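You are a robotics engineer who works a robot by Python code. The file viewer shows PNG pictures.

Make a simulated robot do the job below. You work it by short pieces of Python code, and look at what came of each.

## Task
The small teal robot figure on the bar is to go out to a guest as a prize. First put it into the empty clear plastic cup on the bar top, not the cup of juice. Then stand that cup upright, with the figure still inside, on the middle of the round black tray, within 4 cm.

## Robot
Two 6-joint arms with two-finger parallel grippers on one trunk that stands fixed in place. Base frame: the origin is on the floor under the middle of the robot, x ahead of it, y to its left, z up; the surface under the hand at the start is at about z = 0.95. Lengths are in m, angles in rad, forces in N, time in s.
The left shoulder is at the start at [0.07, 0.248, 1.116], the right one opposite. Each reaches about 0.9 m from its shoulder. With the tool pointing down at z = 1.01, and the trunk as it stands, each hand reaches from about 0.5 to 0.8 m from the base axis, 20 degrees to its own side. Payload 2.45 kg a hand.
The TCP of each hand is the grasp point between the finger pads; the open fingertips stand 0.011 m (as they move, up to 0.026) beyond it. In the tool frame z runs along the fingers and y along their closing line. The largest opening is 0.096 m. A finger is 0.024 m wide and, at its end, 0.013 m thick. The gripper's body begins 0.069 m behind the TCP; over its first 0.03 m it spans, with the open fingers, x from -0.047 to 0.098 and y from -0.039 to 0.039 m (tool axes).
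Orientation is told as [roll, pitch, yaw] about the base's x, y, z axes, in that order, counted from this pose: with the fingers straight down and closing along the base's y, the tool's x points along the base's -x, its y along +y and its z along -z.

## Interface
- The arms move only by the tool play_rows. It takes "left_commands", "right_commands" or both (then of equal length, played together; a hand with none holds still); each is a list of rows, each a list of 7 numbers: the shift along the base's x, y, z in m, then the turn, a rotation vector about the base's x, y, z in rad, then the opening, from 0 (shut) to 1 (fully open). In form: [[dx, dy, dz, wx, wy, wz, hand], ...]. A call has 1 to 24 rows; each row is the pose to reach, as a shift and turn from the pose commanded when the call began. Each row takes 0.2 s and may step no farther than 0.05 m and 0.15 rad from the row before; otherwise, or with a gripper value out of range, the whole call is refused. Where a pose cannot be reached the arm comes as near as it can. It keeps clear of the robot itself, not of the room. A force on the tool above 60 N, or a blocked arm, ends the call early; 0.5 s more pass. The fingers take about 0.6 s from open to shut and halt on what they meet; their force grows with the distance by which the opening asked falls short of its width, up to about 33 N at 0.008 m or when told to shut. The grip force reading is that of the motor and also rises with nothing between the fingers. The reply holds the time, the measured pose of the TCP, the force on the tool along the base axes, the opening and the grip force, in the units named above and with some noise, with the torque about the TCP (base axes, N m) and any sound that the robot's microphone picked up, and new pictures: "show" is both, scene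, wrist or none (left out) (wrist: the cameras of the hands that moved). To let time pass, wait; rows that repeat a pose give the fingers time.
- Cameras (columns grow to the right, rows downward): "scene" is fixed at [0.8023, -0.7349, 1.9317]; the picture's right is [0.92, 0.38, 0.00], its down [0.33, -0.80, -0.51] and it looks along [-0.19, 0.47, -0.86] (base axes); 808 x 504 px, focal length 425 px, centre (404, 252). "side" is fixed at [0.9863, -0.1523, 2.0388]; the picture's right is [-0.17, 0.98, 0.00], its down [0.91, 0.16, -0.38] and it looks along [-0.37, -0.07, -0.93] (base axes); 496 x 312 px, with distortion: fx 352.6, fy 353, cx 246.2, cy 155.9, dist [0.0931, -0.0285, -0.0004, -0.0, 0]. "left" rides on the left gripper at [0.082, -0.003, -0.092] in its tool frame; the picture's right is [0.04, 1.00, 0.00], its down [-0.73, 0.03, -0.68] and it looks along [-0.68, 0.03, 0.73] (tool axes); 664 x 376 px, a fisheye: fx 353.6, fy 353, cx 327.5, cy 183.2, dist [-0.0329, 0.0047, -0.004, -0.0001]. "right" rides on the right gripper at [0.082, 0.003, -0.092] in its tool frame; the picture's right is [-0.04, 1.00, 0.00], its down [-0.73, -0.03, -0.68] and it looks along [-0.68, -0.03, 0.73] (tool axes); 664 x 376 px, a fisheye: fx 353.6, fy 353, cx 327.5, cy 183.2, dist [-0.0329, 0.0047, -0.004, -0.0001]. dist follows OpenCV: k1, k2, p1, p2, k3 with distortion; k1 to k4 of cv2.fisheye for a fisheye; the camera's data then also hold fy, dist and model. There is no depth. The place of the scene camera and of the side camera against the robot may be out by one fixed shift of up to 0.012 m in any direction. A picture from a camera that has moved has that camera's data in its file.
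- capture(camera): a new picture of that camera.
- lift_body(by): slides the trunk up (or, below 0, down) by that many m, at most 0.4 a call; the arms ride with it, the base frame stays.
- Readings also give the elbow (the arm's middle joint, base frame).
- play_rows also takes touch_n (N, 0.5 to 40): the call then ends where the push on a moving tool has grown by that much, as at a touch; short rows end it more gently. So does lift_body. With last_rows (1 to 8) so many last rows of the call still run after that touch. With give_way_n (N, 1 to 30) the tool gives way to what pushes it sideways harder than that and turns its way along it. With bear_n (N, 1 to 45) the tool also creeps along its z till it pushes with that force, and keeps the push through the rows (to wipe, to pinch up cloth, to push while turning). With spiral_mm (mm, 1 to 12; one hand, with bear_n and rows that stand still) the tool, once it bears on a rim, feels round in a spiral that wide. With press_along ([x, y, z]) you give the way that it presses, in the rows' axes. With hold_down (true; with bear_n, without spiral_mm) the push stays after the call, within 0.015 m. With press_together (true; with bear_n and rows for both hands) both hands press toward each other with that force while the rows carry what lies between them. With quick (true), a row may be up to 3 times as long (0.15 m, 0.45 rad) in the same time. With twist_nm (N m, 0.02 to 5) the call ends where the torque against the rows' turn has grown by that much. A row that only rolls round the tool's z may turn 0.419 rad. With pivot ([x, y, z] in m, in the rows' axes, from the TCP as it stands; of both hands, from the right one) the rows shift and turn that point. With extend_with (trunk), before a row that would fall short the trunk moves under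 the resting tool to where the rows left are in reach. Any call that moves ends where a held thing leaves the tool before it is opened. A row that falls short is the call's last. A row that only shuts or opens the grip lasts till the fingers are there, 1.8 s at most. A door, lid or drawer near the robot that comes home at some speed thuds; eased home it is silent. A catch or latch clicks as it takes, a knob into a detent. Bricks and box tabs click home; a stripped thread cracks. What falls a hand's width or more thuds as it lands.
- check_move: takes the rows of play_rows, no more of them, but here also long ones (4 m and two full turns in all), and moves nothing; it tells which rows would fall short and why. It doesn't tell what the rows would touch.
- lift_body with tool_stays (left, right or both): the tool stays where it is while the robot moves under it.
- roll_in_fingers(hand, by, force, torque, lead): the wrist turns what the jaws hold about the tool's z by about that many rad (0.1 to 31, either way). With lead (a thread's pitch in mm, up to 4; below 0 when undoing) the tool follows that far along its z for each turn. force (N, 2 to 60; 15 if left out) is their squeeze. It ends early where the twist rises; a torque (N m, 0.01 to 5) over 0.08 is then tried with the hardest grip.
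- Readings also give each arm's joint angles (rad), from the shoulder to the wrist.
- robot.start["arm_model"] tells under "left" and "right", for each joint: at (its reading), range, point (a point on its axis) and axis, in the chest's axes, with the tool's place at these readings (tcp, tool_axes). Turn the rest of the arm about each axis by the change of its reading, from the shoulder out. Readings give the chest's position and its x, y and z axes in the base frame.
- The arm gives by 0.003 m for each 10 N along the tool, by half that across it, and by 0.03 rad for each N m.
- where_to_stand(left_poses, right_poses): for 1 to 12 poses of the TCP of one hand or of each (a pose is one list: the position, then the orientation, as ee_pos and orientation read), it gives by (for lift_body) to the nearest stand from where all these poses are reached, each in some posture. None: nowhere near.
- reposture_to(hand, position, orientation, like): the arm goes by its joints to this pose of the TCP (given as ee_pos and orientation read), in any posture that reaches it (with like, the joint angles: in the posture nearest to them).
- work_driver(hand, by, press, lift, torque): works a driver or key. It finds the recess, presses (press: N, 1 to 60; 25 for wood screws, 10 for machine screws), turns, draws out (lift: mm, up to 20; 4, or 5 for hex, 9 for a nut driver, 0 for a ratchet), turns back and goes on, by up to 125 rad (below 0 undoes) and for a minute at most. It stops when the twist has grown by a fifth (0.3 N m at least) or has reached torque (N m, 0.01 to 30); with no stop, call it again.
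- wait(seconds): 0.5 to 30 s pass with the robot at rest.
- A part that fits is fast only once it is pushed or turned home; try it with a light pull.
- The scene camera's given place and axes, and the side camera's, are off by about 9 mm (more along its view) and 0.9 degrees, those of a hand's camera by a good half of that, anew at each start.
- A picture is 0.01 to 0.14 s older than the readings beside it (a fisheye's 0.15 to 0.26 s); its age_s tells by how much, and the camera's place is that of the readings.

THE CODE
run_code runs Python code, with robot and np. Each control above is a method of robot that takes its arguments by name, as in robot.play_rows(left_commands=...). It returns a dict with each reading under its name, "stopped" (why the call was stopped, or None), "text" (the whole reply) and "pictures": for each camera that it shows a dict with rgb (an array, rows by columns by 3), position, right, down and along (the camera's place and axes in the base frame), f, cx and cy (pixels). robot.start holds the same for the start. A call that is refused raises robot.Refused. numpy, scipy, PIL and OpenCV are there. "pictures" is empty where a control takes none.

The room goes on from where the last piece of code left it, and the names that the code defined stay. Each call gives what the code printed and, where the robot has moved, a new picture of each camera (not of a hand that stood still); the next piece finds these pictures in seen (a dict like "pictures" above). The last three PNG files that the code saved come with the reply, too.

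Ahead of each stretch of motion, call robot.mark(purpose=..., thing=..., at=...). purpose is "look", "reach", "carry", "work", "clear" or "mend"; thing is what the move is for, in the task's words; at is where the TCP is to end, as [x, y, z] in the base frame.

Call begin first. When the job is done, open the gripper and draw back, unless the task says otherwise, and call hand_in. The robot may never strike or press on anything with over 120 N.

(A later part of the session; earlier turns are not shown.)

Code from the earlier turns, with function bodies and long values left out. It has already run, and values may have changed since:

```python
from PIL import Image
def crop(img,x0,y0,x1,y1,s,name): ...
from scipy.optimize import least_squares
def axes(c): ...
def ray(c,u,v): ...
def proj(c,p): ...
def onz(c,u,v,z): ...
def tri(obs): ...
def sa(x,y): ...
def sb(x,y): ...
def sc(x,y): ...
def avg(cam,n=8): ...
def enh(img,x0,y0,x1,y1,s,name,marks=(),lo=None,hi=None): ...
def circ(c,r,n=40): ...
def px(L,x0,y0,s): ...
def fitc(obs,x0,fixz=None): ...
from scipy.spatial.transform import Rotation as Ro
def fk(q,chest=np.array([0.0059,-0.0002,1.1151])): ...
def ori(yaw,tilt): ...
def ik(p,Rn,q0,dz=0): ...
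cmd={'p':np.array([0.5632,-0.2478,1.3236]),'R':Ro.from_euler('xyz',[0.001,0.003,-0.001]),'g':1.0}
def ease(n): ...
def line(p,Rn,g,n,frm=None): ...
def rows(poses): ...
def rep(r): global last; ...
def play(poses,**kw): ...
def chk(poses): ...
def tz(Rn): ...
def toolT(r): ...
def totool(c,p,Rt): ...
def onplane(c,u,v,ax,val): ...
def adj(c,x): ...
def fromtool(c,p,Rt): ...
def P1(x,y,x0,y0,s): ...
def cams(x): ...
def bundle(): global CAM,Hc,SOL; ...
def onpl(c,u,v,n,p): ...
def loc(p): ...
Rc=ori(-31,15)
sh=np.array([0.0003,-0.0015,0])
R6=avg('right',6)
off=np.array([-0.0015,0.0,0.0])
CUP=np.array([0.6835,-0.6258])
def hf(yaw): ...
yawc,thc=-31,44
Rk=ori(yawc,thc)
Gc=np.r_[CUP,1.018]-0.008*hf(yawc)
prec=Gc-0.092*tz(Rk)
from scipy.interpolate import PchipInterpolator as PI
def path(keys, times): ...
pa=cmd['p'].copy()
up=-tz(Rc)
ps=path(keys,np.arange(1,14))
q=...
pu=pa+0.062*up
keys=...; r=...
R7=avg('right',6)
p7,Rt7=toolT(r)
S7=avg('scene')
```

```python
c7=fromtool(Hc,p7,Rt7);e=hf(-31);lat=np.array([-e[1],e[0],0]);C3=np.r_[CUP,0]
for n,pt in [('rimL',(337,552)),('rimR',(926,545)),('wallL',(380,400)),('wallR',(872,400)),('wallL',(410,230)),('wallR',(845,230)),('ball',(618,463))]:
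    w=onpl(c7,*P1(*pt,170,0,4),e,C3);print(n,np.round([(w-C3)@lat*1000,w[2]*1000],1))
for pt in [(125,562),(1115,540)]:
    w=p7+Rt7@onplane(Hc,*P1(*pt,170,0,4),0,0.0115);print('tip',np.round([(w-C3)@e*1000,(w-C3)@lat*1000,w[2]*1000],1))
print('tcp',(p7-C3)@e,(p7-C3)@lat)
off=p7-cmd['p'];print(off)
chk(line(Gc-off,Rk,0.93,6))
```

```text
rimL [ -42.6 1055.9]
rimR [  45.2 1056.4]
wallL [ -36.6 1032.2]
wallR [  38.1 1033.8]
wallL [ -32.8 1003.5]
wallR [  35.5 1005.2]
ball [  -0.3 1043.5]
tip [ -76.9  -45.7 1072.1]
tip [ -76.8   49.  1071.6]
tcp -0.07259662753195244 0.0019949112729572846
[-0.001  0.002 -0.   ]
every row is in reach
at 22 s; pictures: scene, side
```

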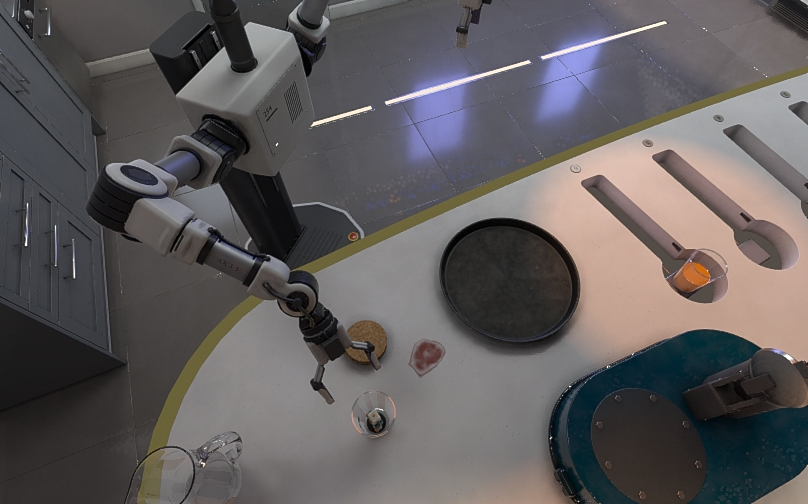

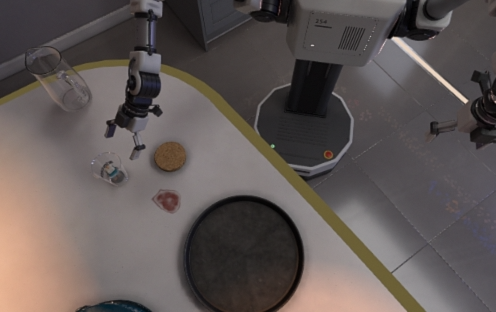

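```python
Gc2=Gc+0.001*lat
robot.mark(purpose='reach',thing='clear plastic cup',at=Gc2.tolist())
r=play(line(Gc2-np.array([-0.001,0.001,0]),Rk,0.92,7))
R8=avg('right',6);p8,Rt8=toolT(r);S8=avg('scene')
enh(R8['rgb'],100,40,560,376,3,'a.png',lo=0,hi=220)
enh(S8['rgb'],325,355,415,450,10,'b.png',lo=0,hi=200)
print((p8-C3)@e,(p8-C3)@lat)
```

```text
t 23.3 stopped None pos [0.6784, -0.6198, 1.0182] ori [ -0.115 -44.06  -31.112] F [0.0, 0.2, -0.5] w 0.0883 gf 0.0 q [2.384, 0.705, 0.0, 1.408, -1.571, -0.353, 1.223] chest [0.0038, -0.0014, 1.1453]
cmd [ 0.678 -0.622  1.018] [  0. -44. -31.]
-0.007461781683041095 0.0025163096221714055
at 23 s; pictures: scene, right, side, a.png, b.png
```

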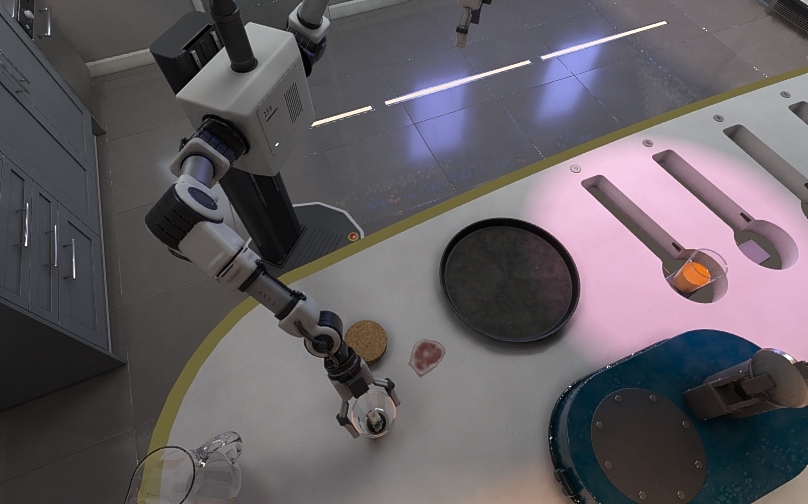

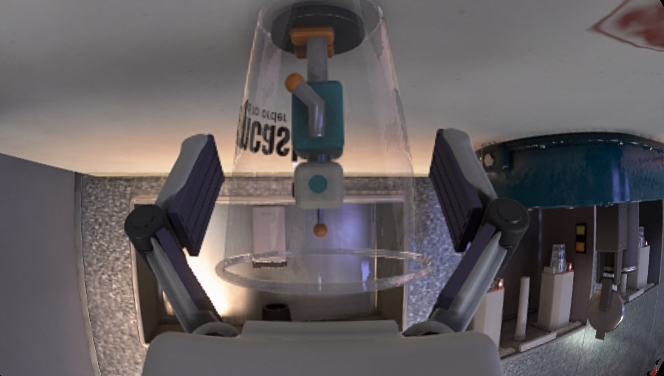

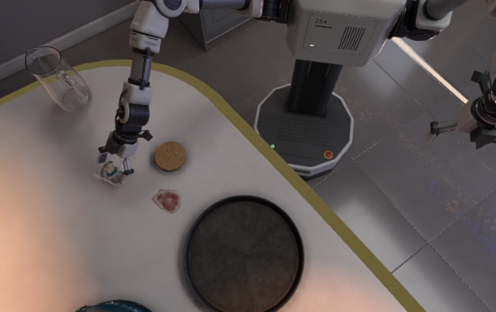

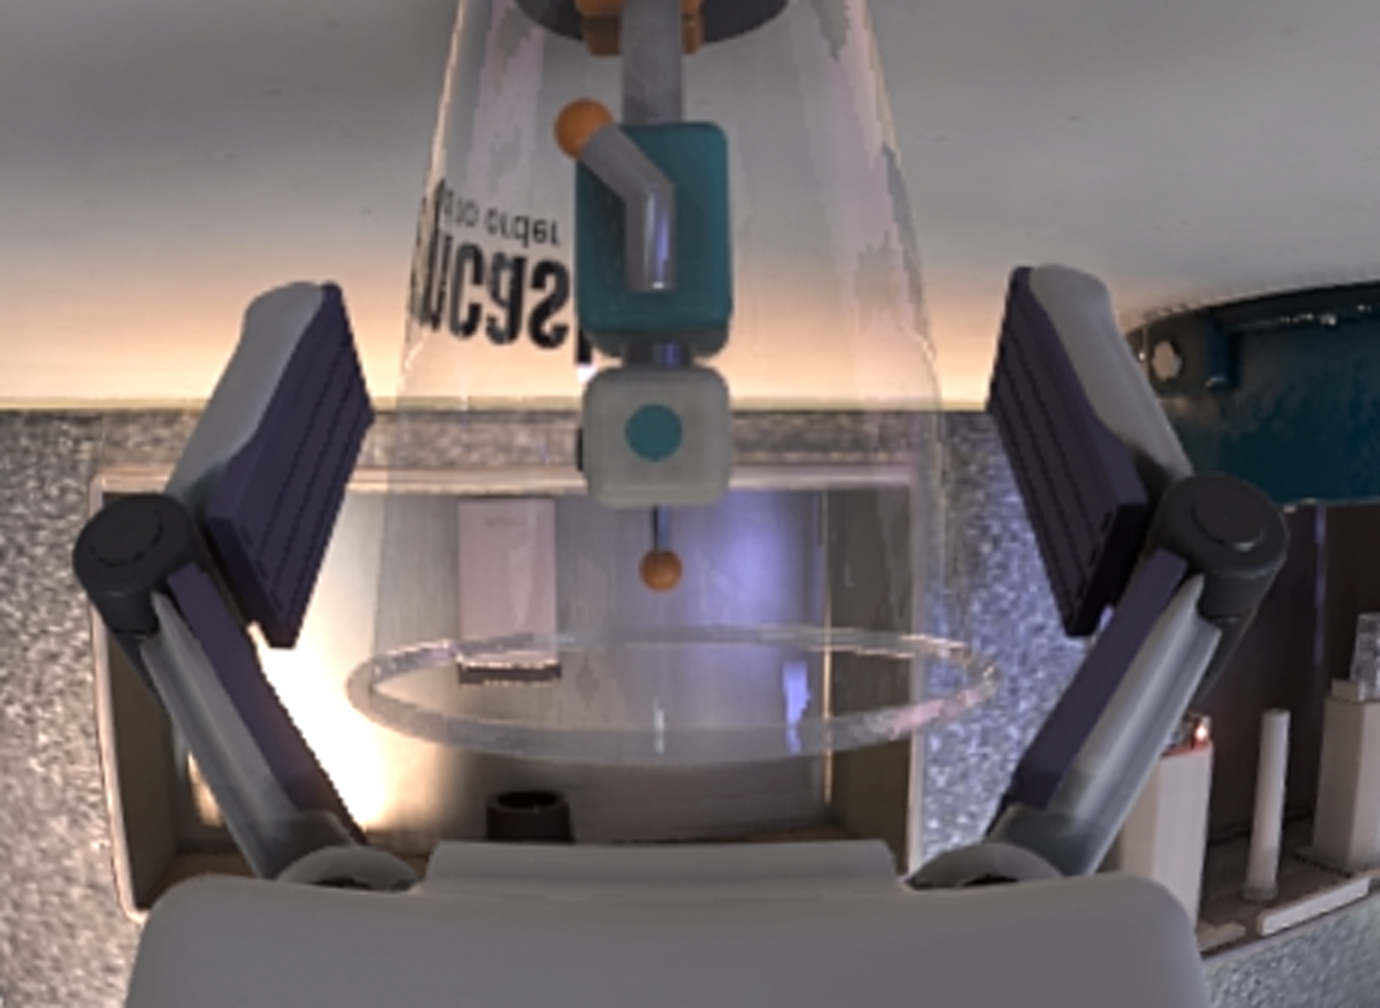

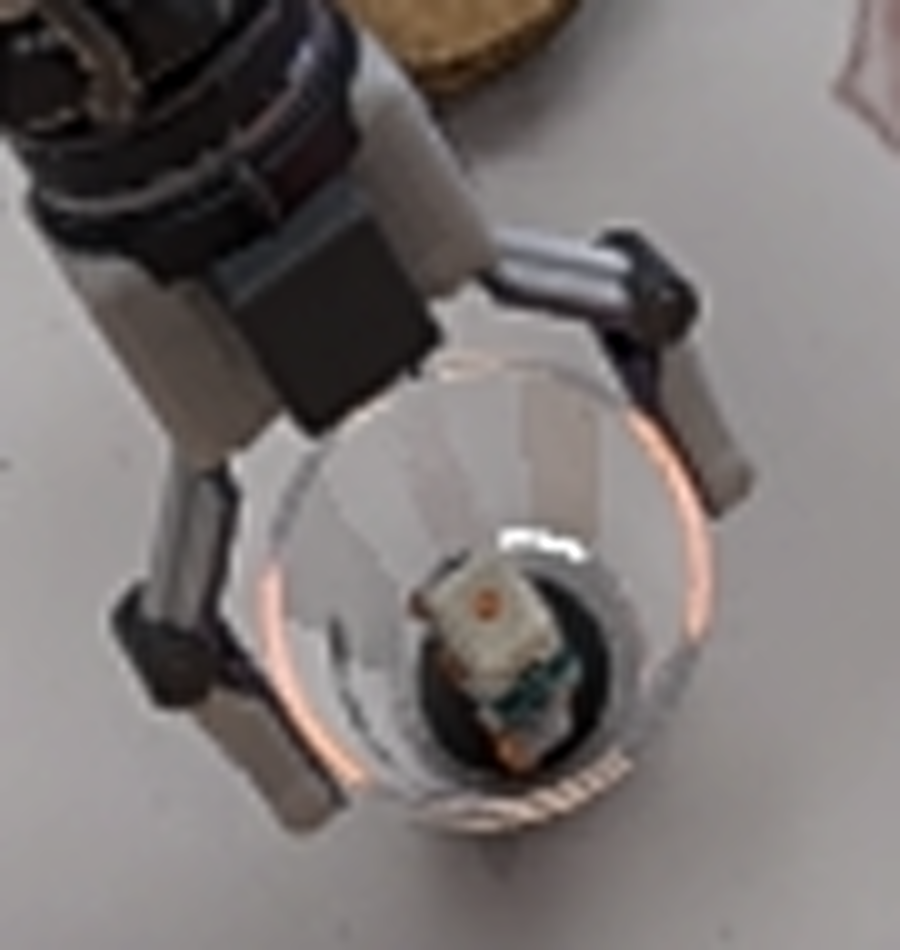

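```python
pk=cmd['p']-0.001*lat
r=play([(pk,Rk,0.84),(pk,Rk,0.77),(pk,Rk,0.715),(pk,Rk,0.715)]);print(r['text'][:100])
R9=avg('right',6);p9,Rt9=toolT(r);S9=avg('scene')
enh(R9['rgb'],100,0,560,376,3,'a.png',lo=0,hi=220)
enh(S9['rgb'],325,355,415,450,10,'b.png',lo=0,hi=200)
```

```text
t 24.4 stopped None pos [0.6774, -0.6209, 1.0196] ori [  0.057 -43.889 -31.226] F [0.3, 0.0, 0.3] w 0.07 gf 3.5 q [2.389, 0.71, 0.0, 1.41, -1.562, -0.354, 1.208] chest [0.0037, -0.0014, 1.1453]
cmd [ 0.678 -0.623  1.018] [  0. -44. -31.]
time_s: 24.4
left_ee_pos: [0.564, 0.2476, 1.2956]
left_orientation: [0.003, 0.002, 0.001]
left_wrist
at 24 s; pictures: scene, right, side, a.png, b.png
```

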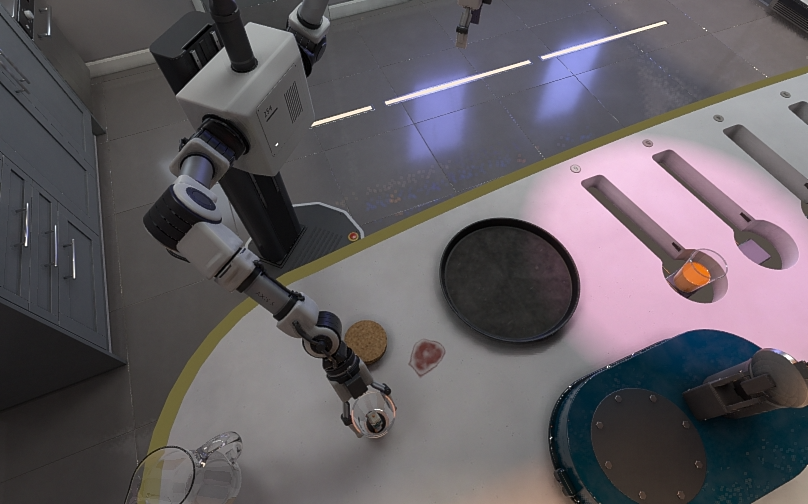

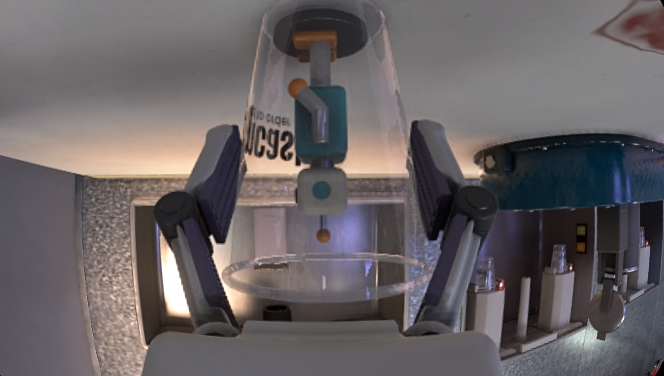

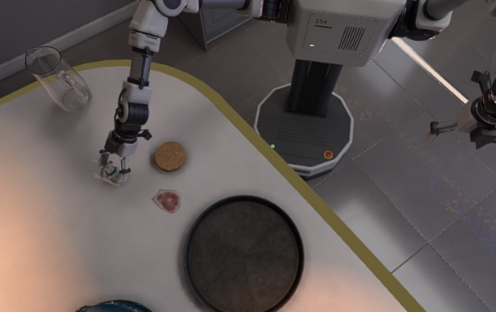

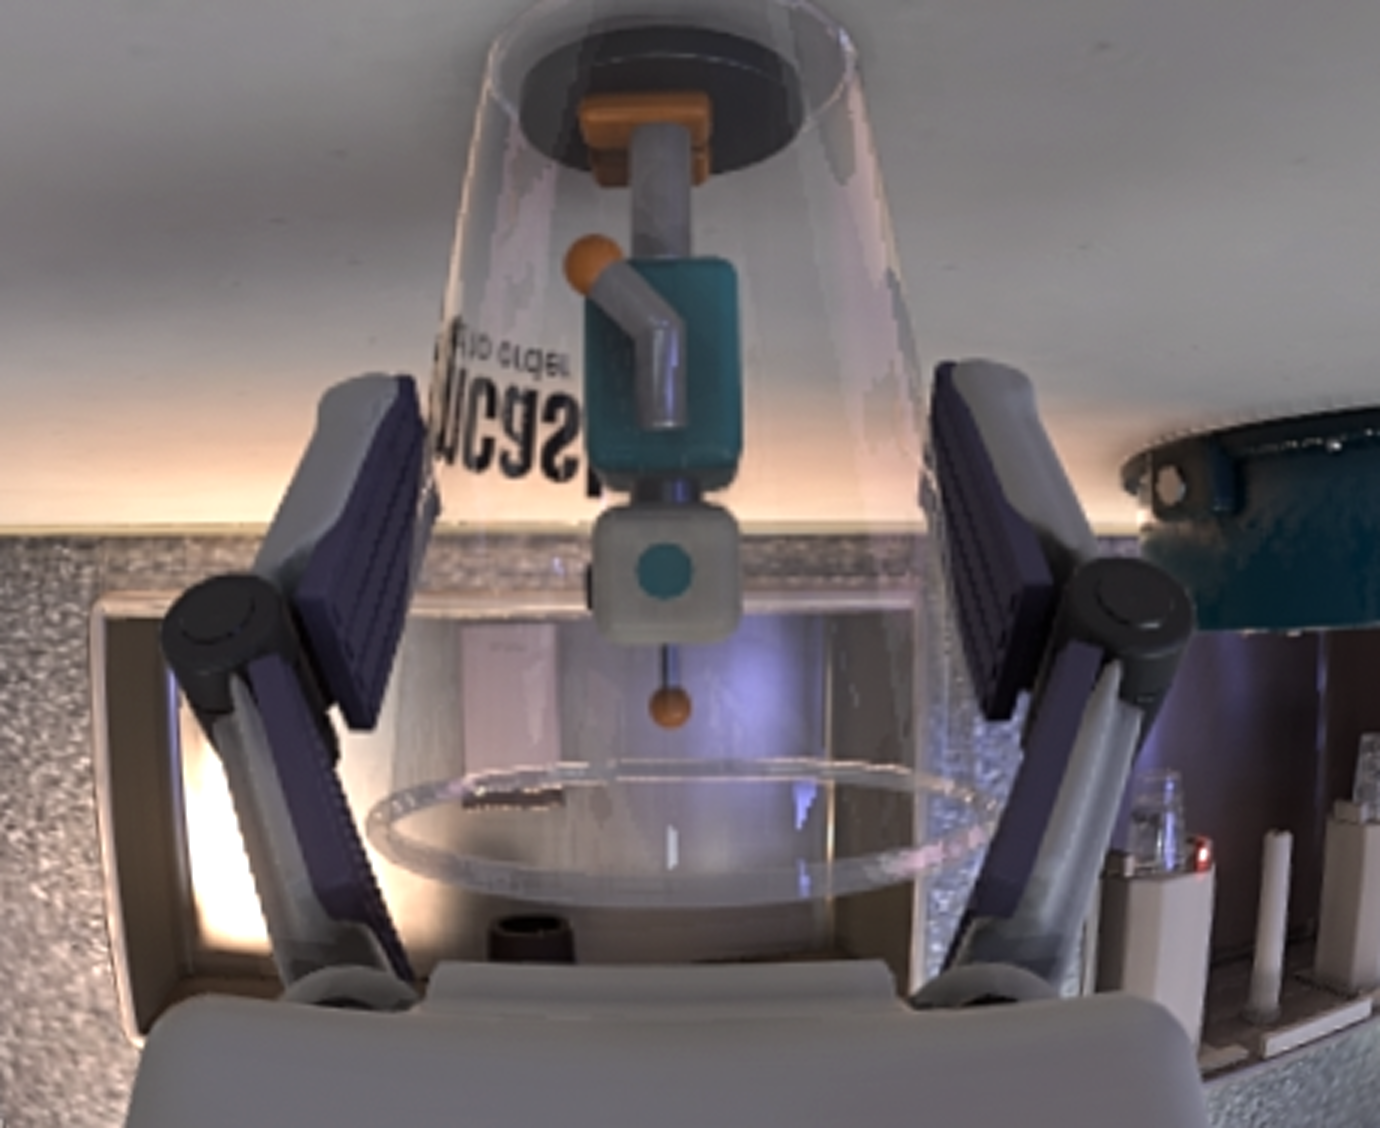

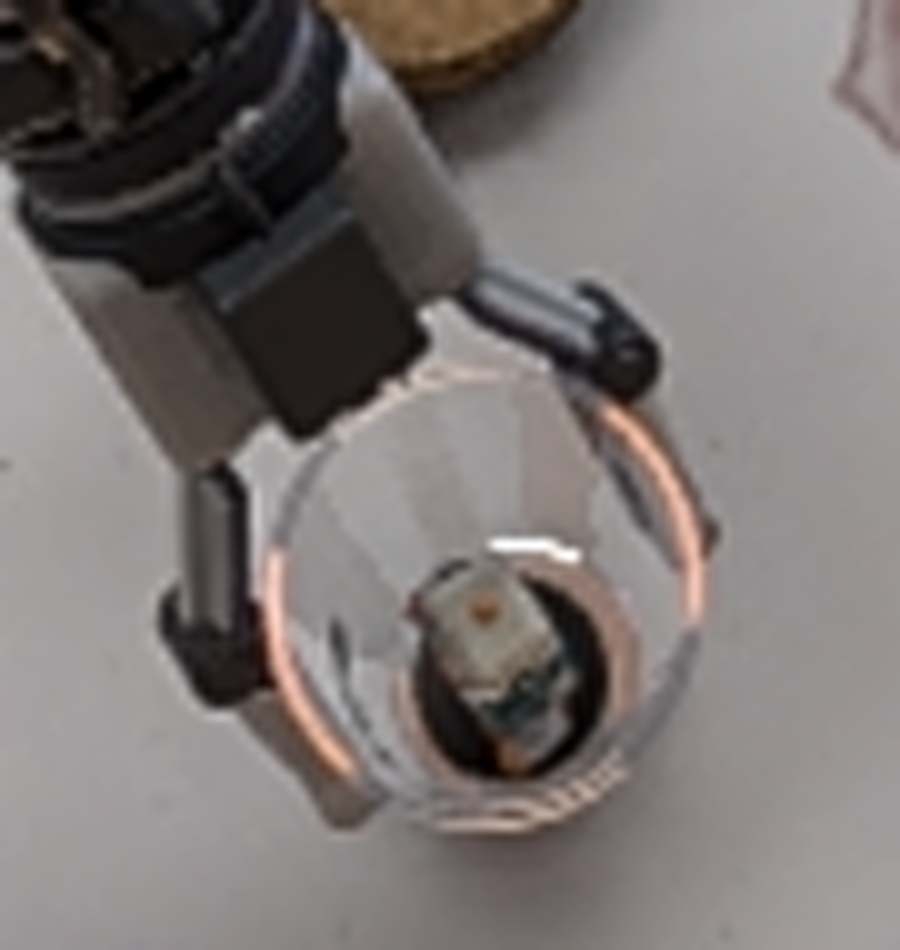

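```python
TR=np.array([0.853,-0.186]);yt=0
pT=np.r_[TR,1.018]-0.007*hf(yt)+[0.001,0,0]
pk=cmd['p'].copy()
n=20
def sm(x): x=np.clip(x,0,1);return x*x*(3-2*x)
ps=[]
for i in range(1,n+1):
    s=sm((i-1.5)/(n-2.5-1.0))
    z=pk[2]+0.055*sm(i/6)-(0.055-0.020)*sm((i-14)/6)
    p=pk+(pT-pk)*s;p[2]=z
    ps.append((p,ori(yawc+(yt-yawc)*s,thc),0.715))
q=np.array(last['right_joint angles'])
for p,Rn,g in ps:
    q,er=ik(p,Rn,q,0.03);print(p,q,round(er,4),'d tray',round(np.hypot(*(p[:2]-TR)),3))
chk(ps)
```

```text
[ 0.678 -0.623  1.022] [ 2.378  0.706  0.     1.388 -1.509 -0.35   1.158] 0.0 d tray 0.471
[ 0.678 -0.622  1.032] [ 2.397  0.702  0.     1.387 -1.467 -0.363  1.113] 0.0 d tray 0.469
[ 0.682 -0.613  1.046] [ 2.417  0.683  0.     1.39  -1.415 -0.374  1.069] 0.0 d tray 0.46
[ 0.688 -0.596  1.059] [ 2.433  0.648  0.     1.398 -1.359 -0.377  1.032] 0.0 d tray 0.442
[ 0.697 -0.572  1.069] [ 2.438  0.599  0.     1.408 -1.303 -0.37   1.006] 0.0 d tray 0.416
[ 0.709 -0.543  1.073] [ 2.429  0.54   0.     1.419 -1.254 -0.348  0.996] 0.0 d tray 0.385
[ 0.722 -0.509  1.073] [ 2.41   0.471  0.     1.425 -1.201 -0.317  0.989] 0.0 d tray 0.349
[ 0.736 -0.473  1.073] [ 2.389  0.395  0.     1.422 -1.116 -0.286  0.952] 0.0 d tray 0.31
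[ 0.751 -0.434  1.073] [ 2.364  0.316  0.     1.406 -0.99  -0.26   0.876] 0.0 d tray 0.268
[ 0.766 -0.394  1.073] [ 2.337  0.237  0.     1.377 -0.823 -0.242  0.756] 0.0 d tray 0.226
[ 0.781 -0.355  1.073] [ 2.308  0.161  0.     1.334 -0.631 -0.239  0.607] 0.0 d tray 0.184
[ 0.796 -0.317  1.073] [ 2.277  0.092  0.     1.28  -0.447 -0.25   0.46 ] 0.0 d tray 0.143
[ 0.81  -0.282  1.073] [ 2.245  0.032  0.     1.215 -0.298 -0.274  0.341] 0.0 d tray 0.105
[ 0.822 -0.251  1.073] [ 2.211 -0.018  0.     1.146 -0.193 -0.306  0.259] 0.0 d tray 0.072
[ 0.832 -0.224  1.07 ] [ 2.176 -0.057  0.     1.079 -0.127 -0.335  0.21 ] 0.0 d tray 0.043
[ 0.84  -0.204  1.064] [ 2.141 -0.085  0.     1.023 -0.092 -0.353  0.186] 0.0 d tray 0.022
[ 0.845 -0.191  1.055] [ 2.111 -0.102  0.     0.986 -0.077 -0.36   0.176] 0.0 d tray 0.009
[ 0.847 -0.186  1.047] [ 2.093 -0.109  0.     0.975 -0.076 -0.352  0.177] 0.0 d tray 0.006
[ 0.847 -0.186  1.041] [ 2.084 -0.109  0.     0.979 -0.082 -0.34   0.183] 0.0 d tray 0.006
[ 0.847 -0.186  1.038] [ 2.08  -0.109  0.     0.98  -0.084 -0.335  0.185] 0.0 d tray 0.006
every row is in reach
at 24 s; pictures: scene, side
```

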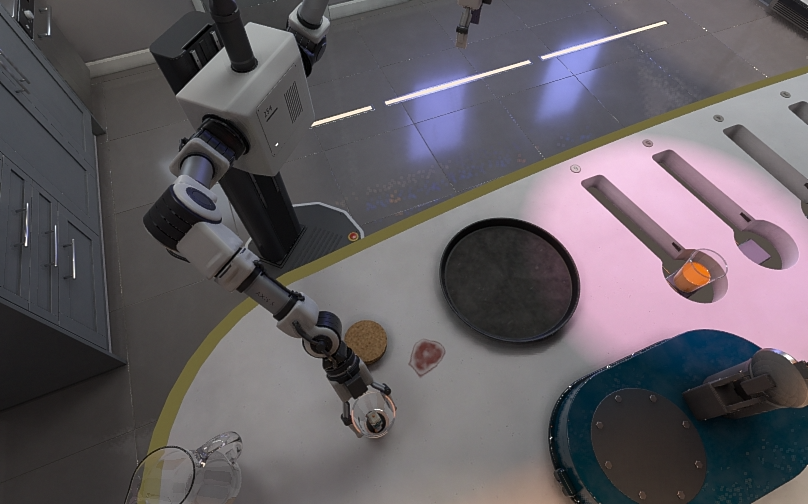

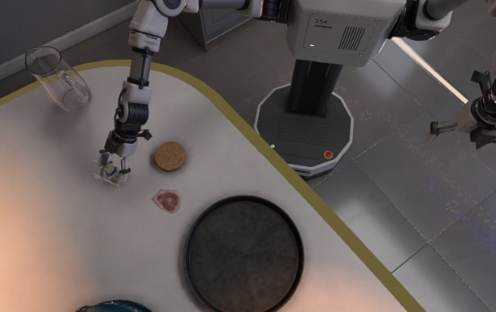

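```python
robot.mark(purpose='carry',thing='clear plastic cup with the figure',at=[0.846,-0.186,1.022])
r=play(line(pk+[0,0,0.035],Rk,0.715,4))
R10=avg('right',6);p10,Rt10=toolT(r)
Image.fromarray(np.hstack([R9['rgb'][:,180:480],R10['rgb'][:,180:480]])).resize((1500,940),Image.BICUBIC).save('a.png')
```

```text
t 26.1 stopped None pos [0.6762, -0.6224, 1.0548] ori [  0.115 -43.889 -31.112] F [0.9, -0.3, -1.6] w 0.0714 gf 12.5 q [2.454, 0.705, 0.0, 1.395, -1.405, -0.403, 1.038] chest [0.0037, -0.0014, 1.1453]
cmd [ 0.678 -0.623  1.053] [  0. -44. -31.]
at 26 s; pictures: scene, right, side, a.png
```

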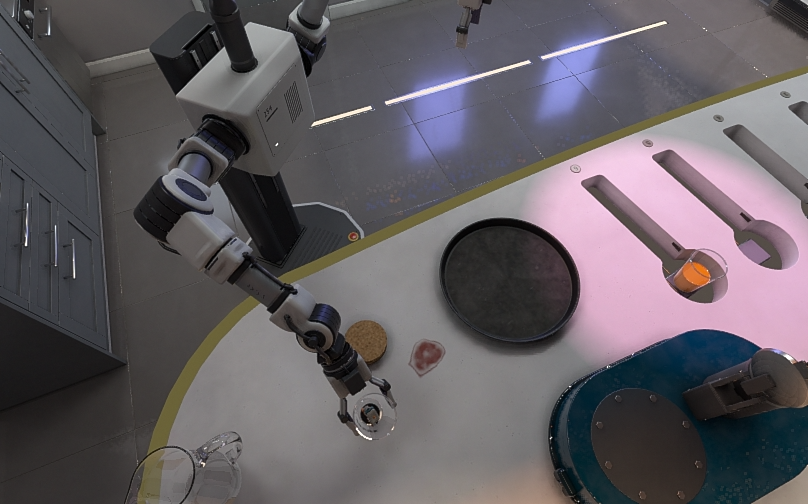

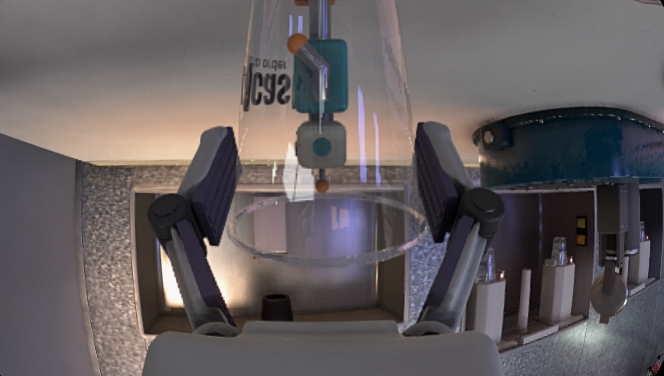

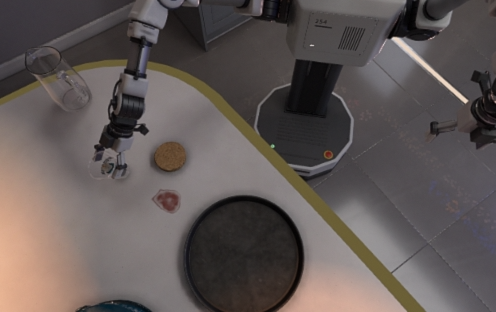

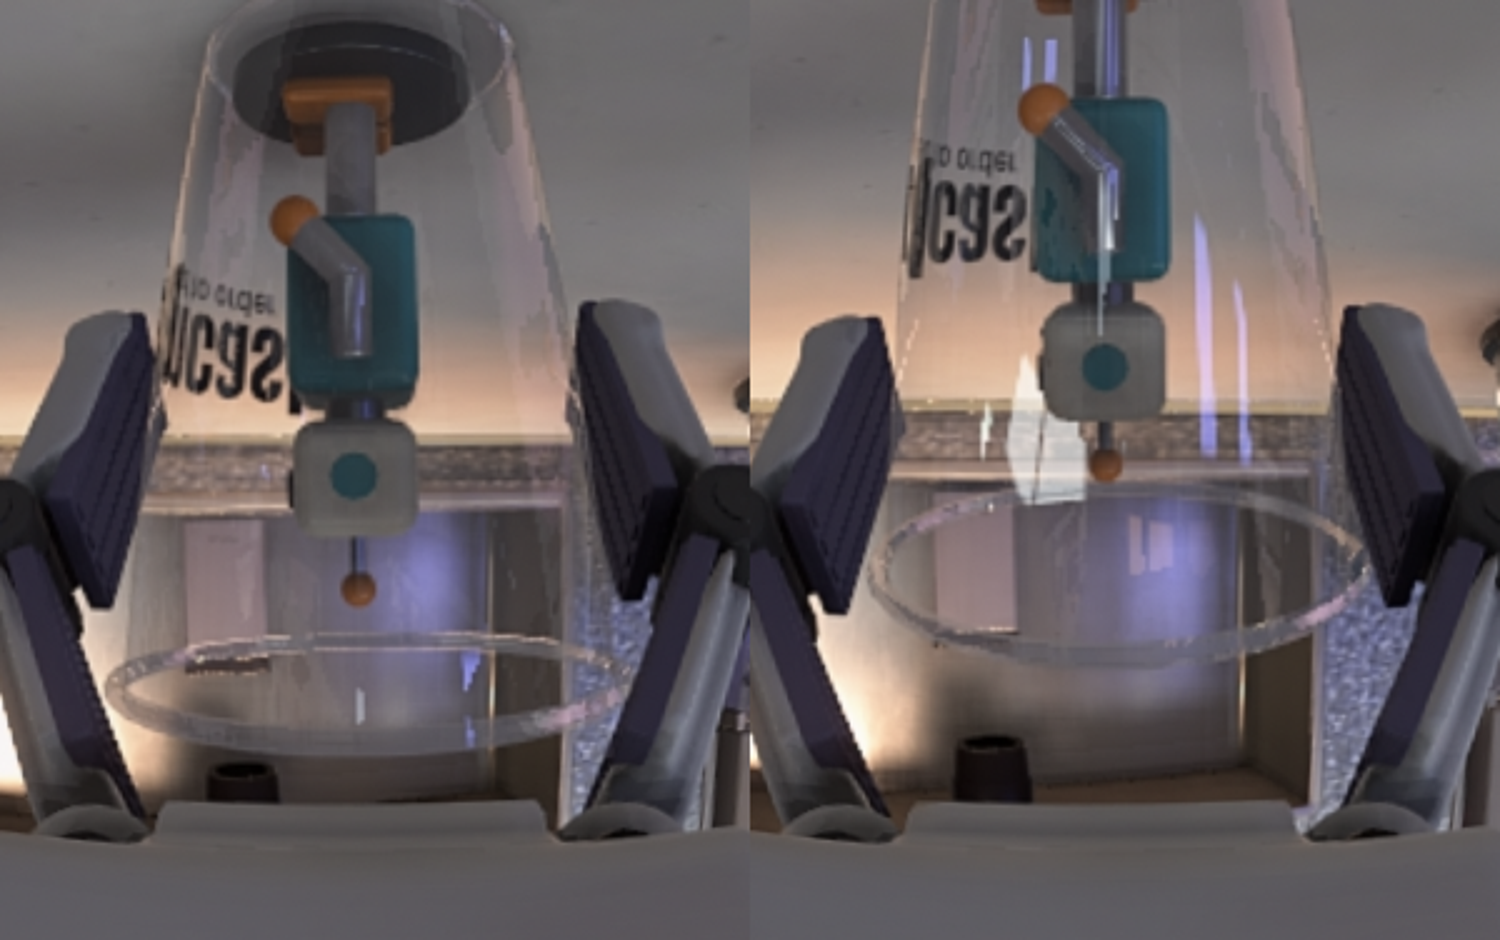

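```python
S10=avg('scene');D10=avg('side');R10b=avg('right')
print(np.abs(R10b['rgb'].astype(int)-R10['rgb']).mean())
enh(R10b['rgb'],180,0,480,290,4,'a.png',lo=20,hi=200)
enh(S10['rgb'],325,360,415,455,10,'b.png',lo=0,hi=200)
enh(D10['rgb'],75,130,145,195,14,'c.png',lo=0,hi=200)
```

```text
1.1503754379219004
at 26 s; pictures: a.png, b.png, c.png
```

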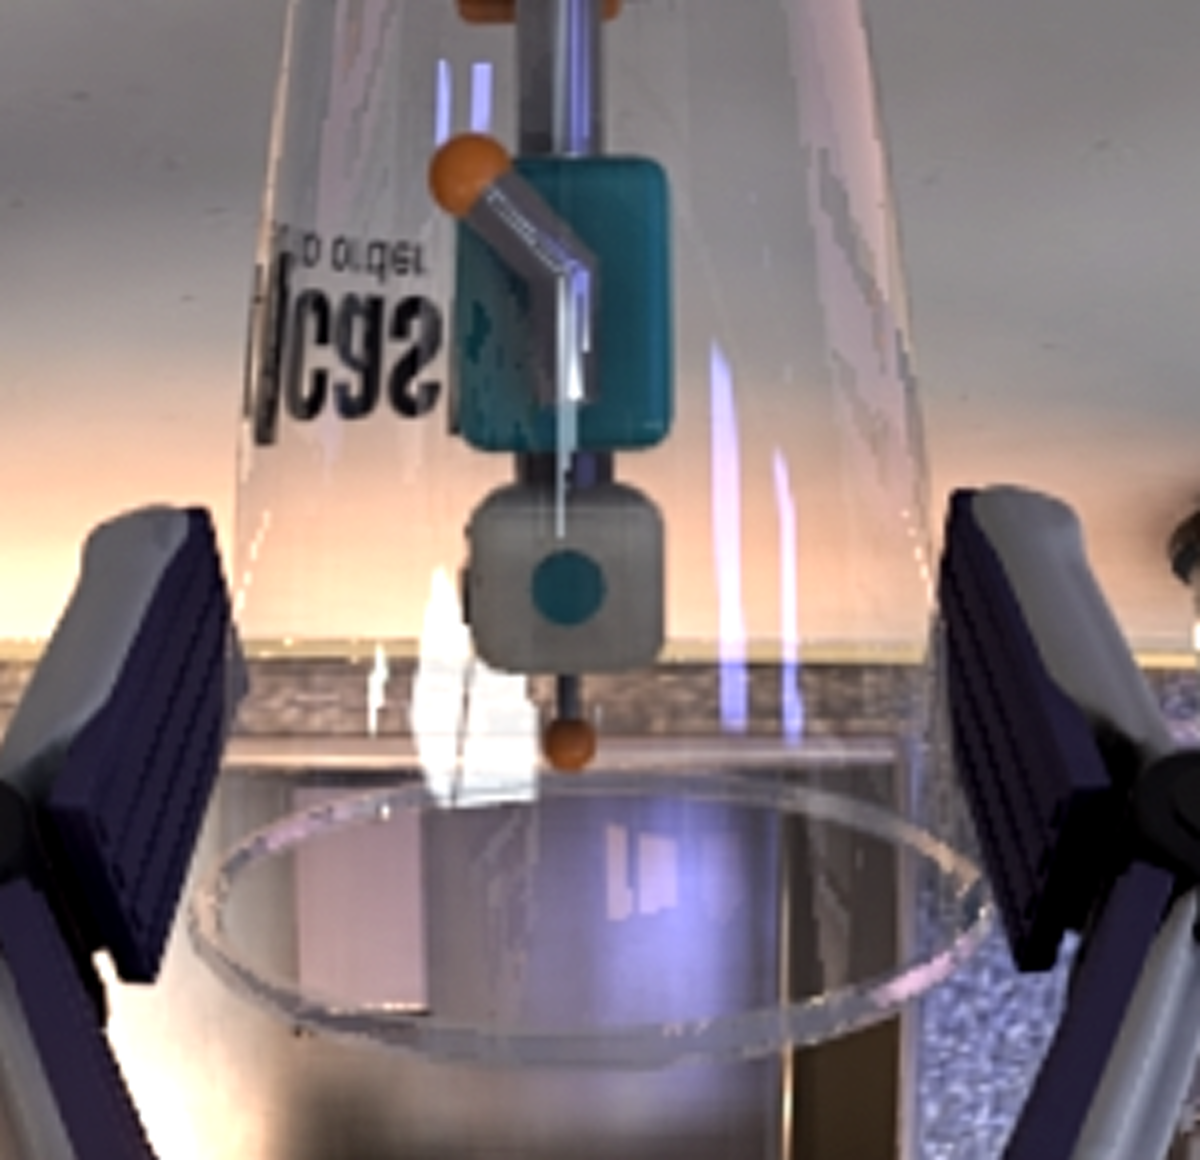

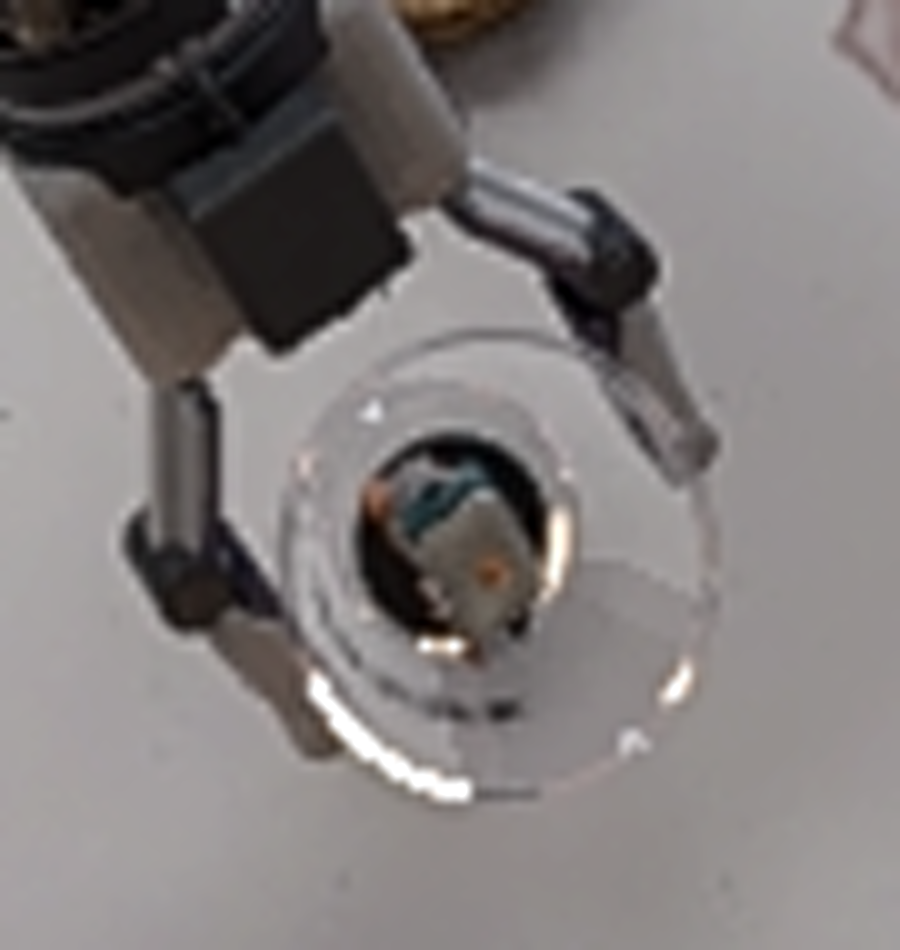

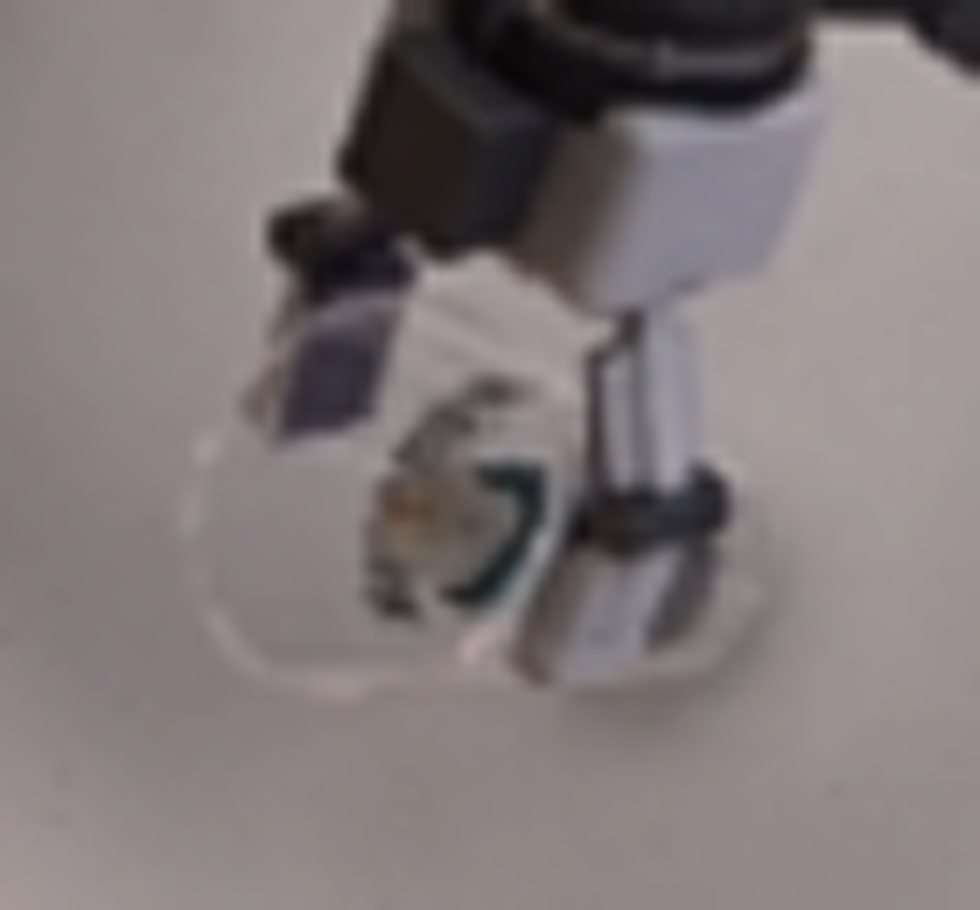

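```python
def fitcup(obs_rim,obs_base,x0,H=0.106,Rr=0.0418,Rb=0.0272):
    # x: rim centre xyz, tilt rotvec xy
    def res(x):
        nrm=Ro.from_rotvec([x[3],x[4],0]).apply([0,0,1]);r=[]
        Q=Ro.from_rotvec([x[3],x[4],0])
        for obs,cen,rad in [(obs_rim,x[:3],Rr),(obs_base,x[:3]-H*nrm,Rb)]:
            pts3=cen+Q.apply(circ([0,0,0],rad,720))
            for c,pts,w in obs:
                uv=proj(c,pts3)
                for p in pts: r.append(w*np.min(np.linalg.norm(uv-p,axis=1)))
        return r
    s=least_squares(res,x0,x_scale=[.001,.001,.001,.01,.01],diff_step=None);x=s.x
    nrm=Ro.from_rotvec([x[3],x[4],0]).apply([0,0,1])
    print('rim',x[:3]*1000,'base',(x[:3]-H*nrm)*1000,'n',nrm,'tilt',np.degrees(np.arccos(nrm[2])),'rms',np.sqrt(np.mean(np.square(s.fun))));return x,nrm
c10=fromtool(Hc,p10,Rt10)
rr10=px([(205,915),(270,840),(385,805),(600,785),(790,797),(910,843),(985,905),(915,978),(790,1025),(580,1048),(350,1025),(250,980)],180,0,4)
rs10=px([(500,332),(400,360),(305,465),(287,570),(320,690),(450,790),(540,793),(632,742),(678,685),(712,570),(695,470),(600,360)],325,360,10)
bs10=px([(430,382),(370,405),(530,410),(567,472),(560,540),(545,600),(440,645),(320,520)],325,360,10)
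rd10=px([(330,690),(240,655),(187,520),(205,450),(300,335),(400,300),(560,480),(545,560),(470,650)],75,130,14)
bd10=px([(770,570),(745,510),(720,655),(640,690)],75,130,14)
x,nrm=fitcup([(c10,rr10,.4),(CAM['S'],rs10,1),(CAM['D'],rd10,.7)],[(CAM['S'],bs10,.7),(CAM['D'],bd10,.4)],[.69,-.63,1.075,.1,.15])
print('along',nrm@e,'lat',nrm@lat,'rim rel tcp',(x[:3]-p10)@e,(x[:3]-p10)@lat,(x[:3]-p10)[2])
print(tri([(c10,*P1(570,745,180,0,4)),(CAM['S'],*P1(492,572,325,360,10)),(CAM['D'],*P1(400,505,75,130,14))]))
Q=Ro.from_rotvec([x[3],x[4],0]);rim3=x[:3]+Q.apply(circ([0,0,0],.0418));base3=x[:3]-.106*nrm+Q.apply(circ([0,0,0],.0272))
print('lowest',base3[:,2].min())
enh(R10b['rgb'],180,0,480,290,3,'a.png',[(proj(c10,rim3),(255,0,0))],lo=20,hi=200)
enh(S10['rgb'],325,360,415,455,8,'b.png',[(proj(CAM['S'],rim3),(255,0,0)),(proj(CAM['S'],base3),(0,255,0))],lo=0,hi=200)
enh(D10['rgb'],75,130,145,195,11,'c.png',[(proj(CAM['D'],rim3),(255,0,0)),(proj(CAM['D'],base3),(0,255,0))],lo=0,hi=200)
```

```text
rim [ 689.863 -630.971 1073.922] base [ 663.856 -615.381  972.352] n [ 0.245 -0.147  0.958] tilt 16.62183381941157 rms 0.6933575413198624
along 0.2860533757265674 lat 0.0003033647984025989 rim rel tcp 0.016125521892279084 -0.00030953529033975045 0.019122239441752287
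(array([ 0.687, -0.632,  1.06 ]), [array([-1.5,  0.2]), array([ 0.1, -0.3]), array([-0. ,  0.1])])
lowest 0.9645893197756463
at 26 s; pictures: a.png, b.png, c.png
```

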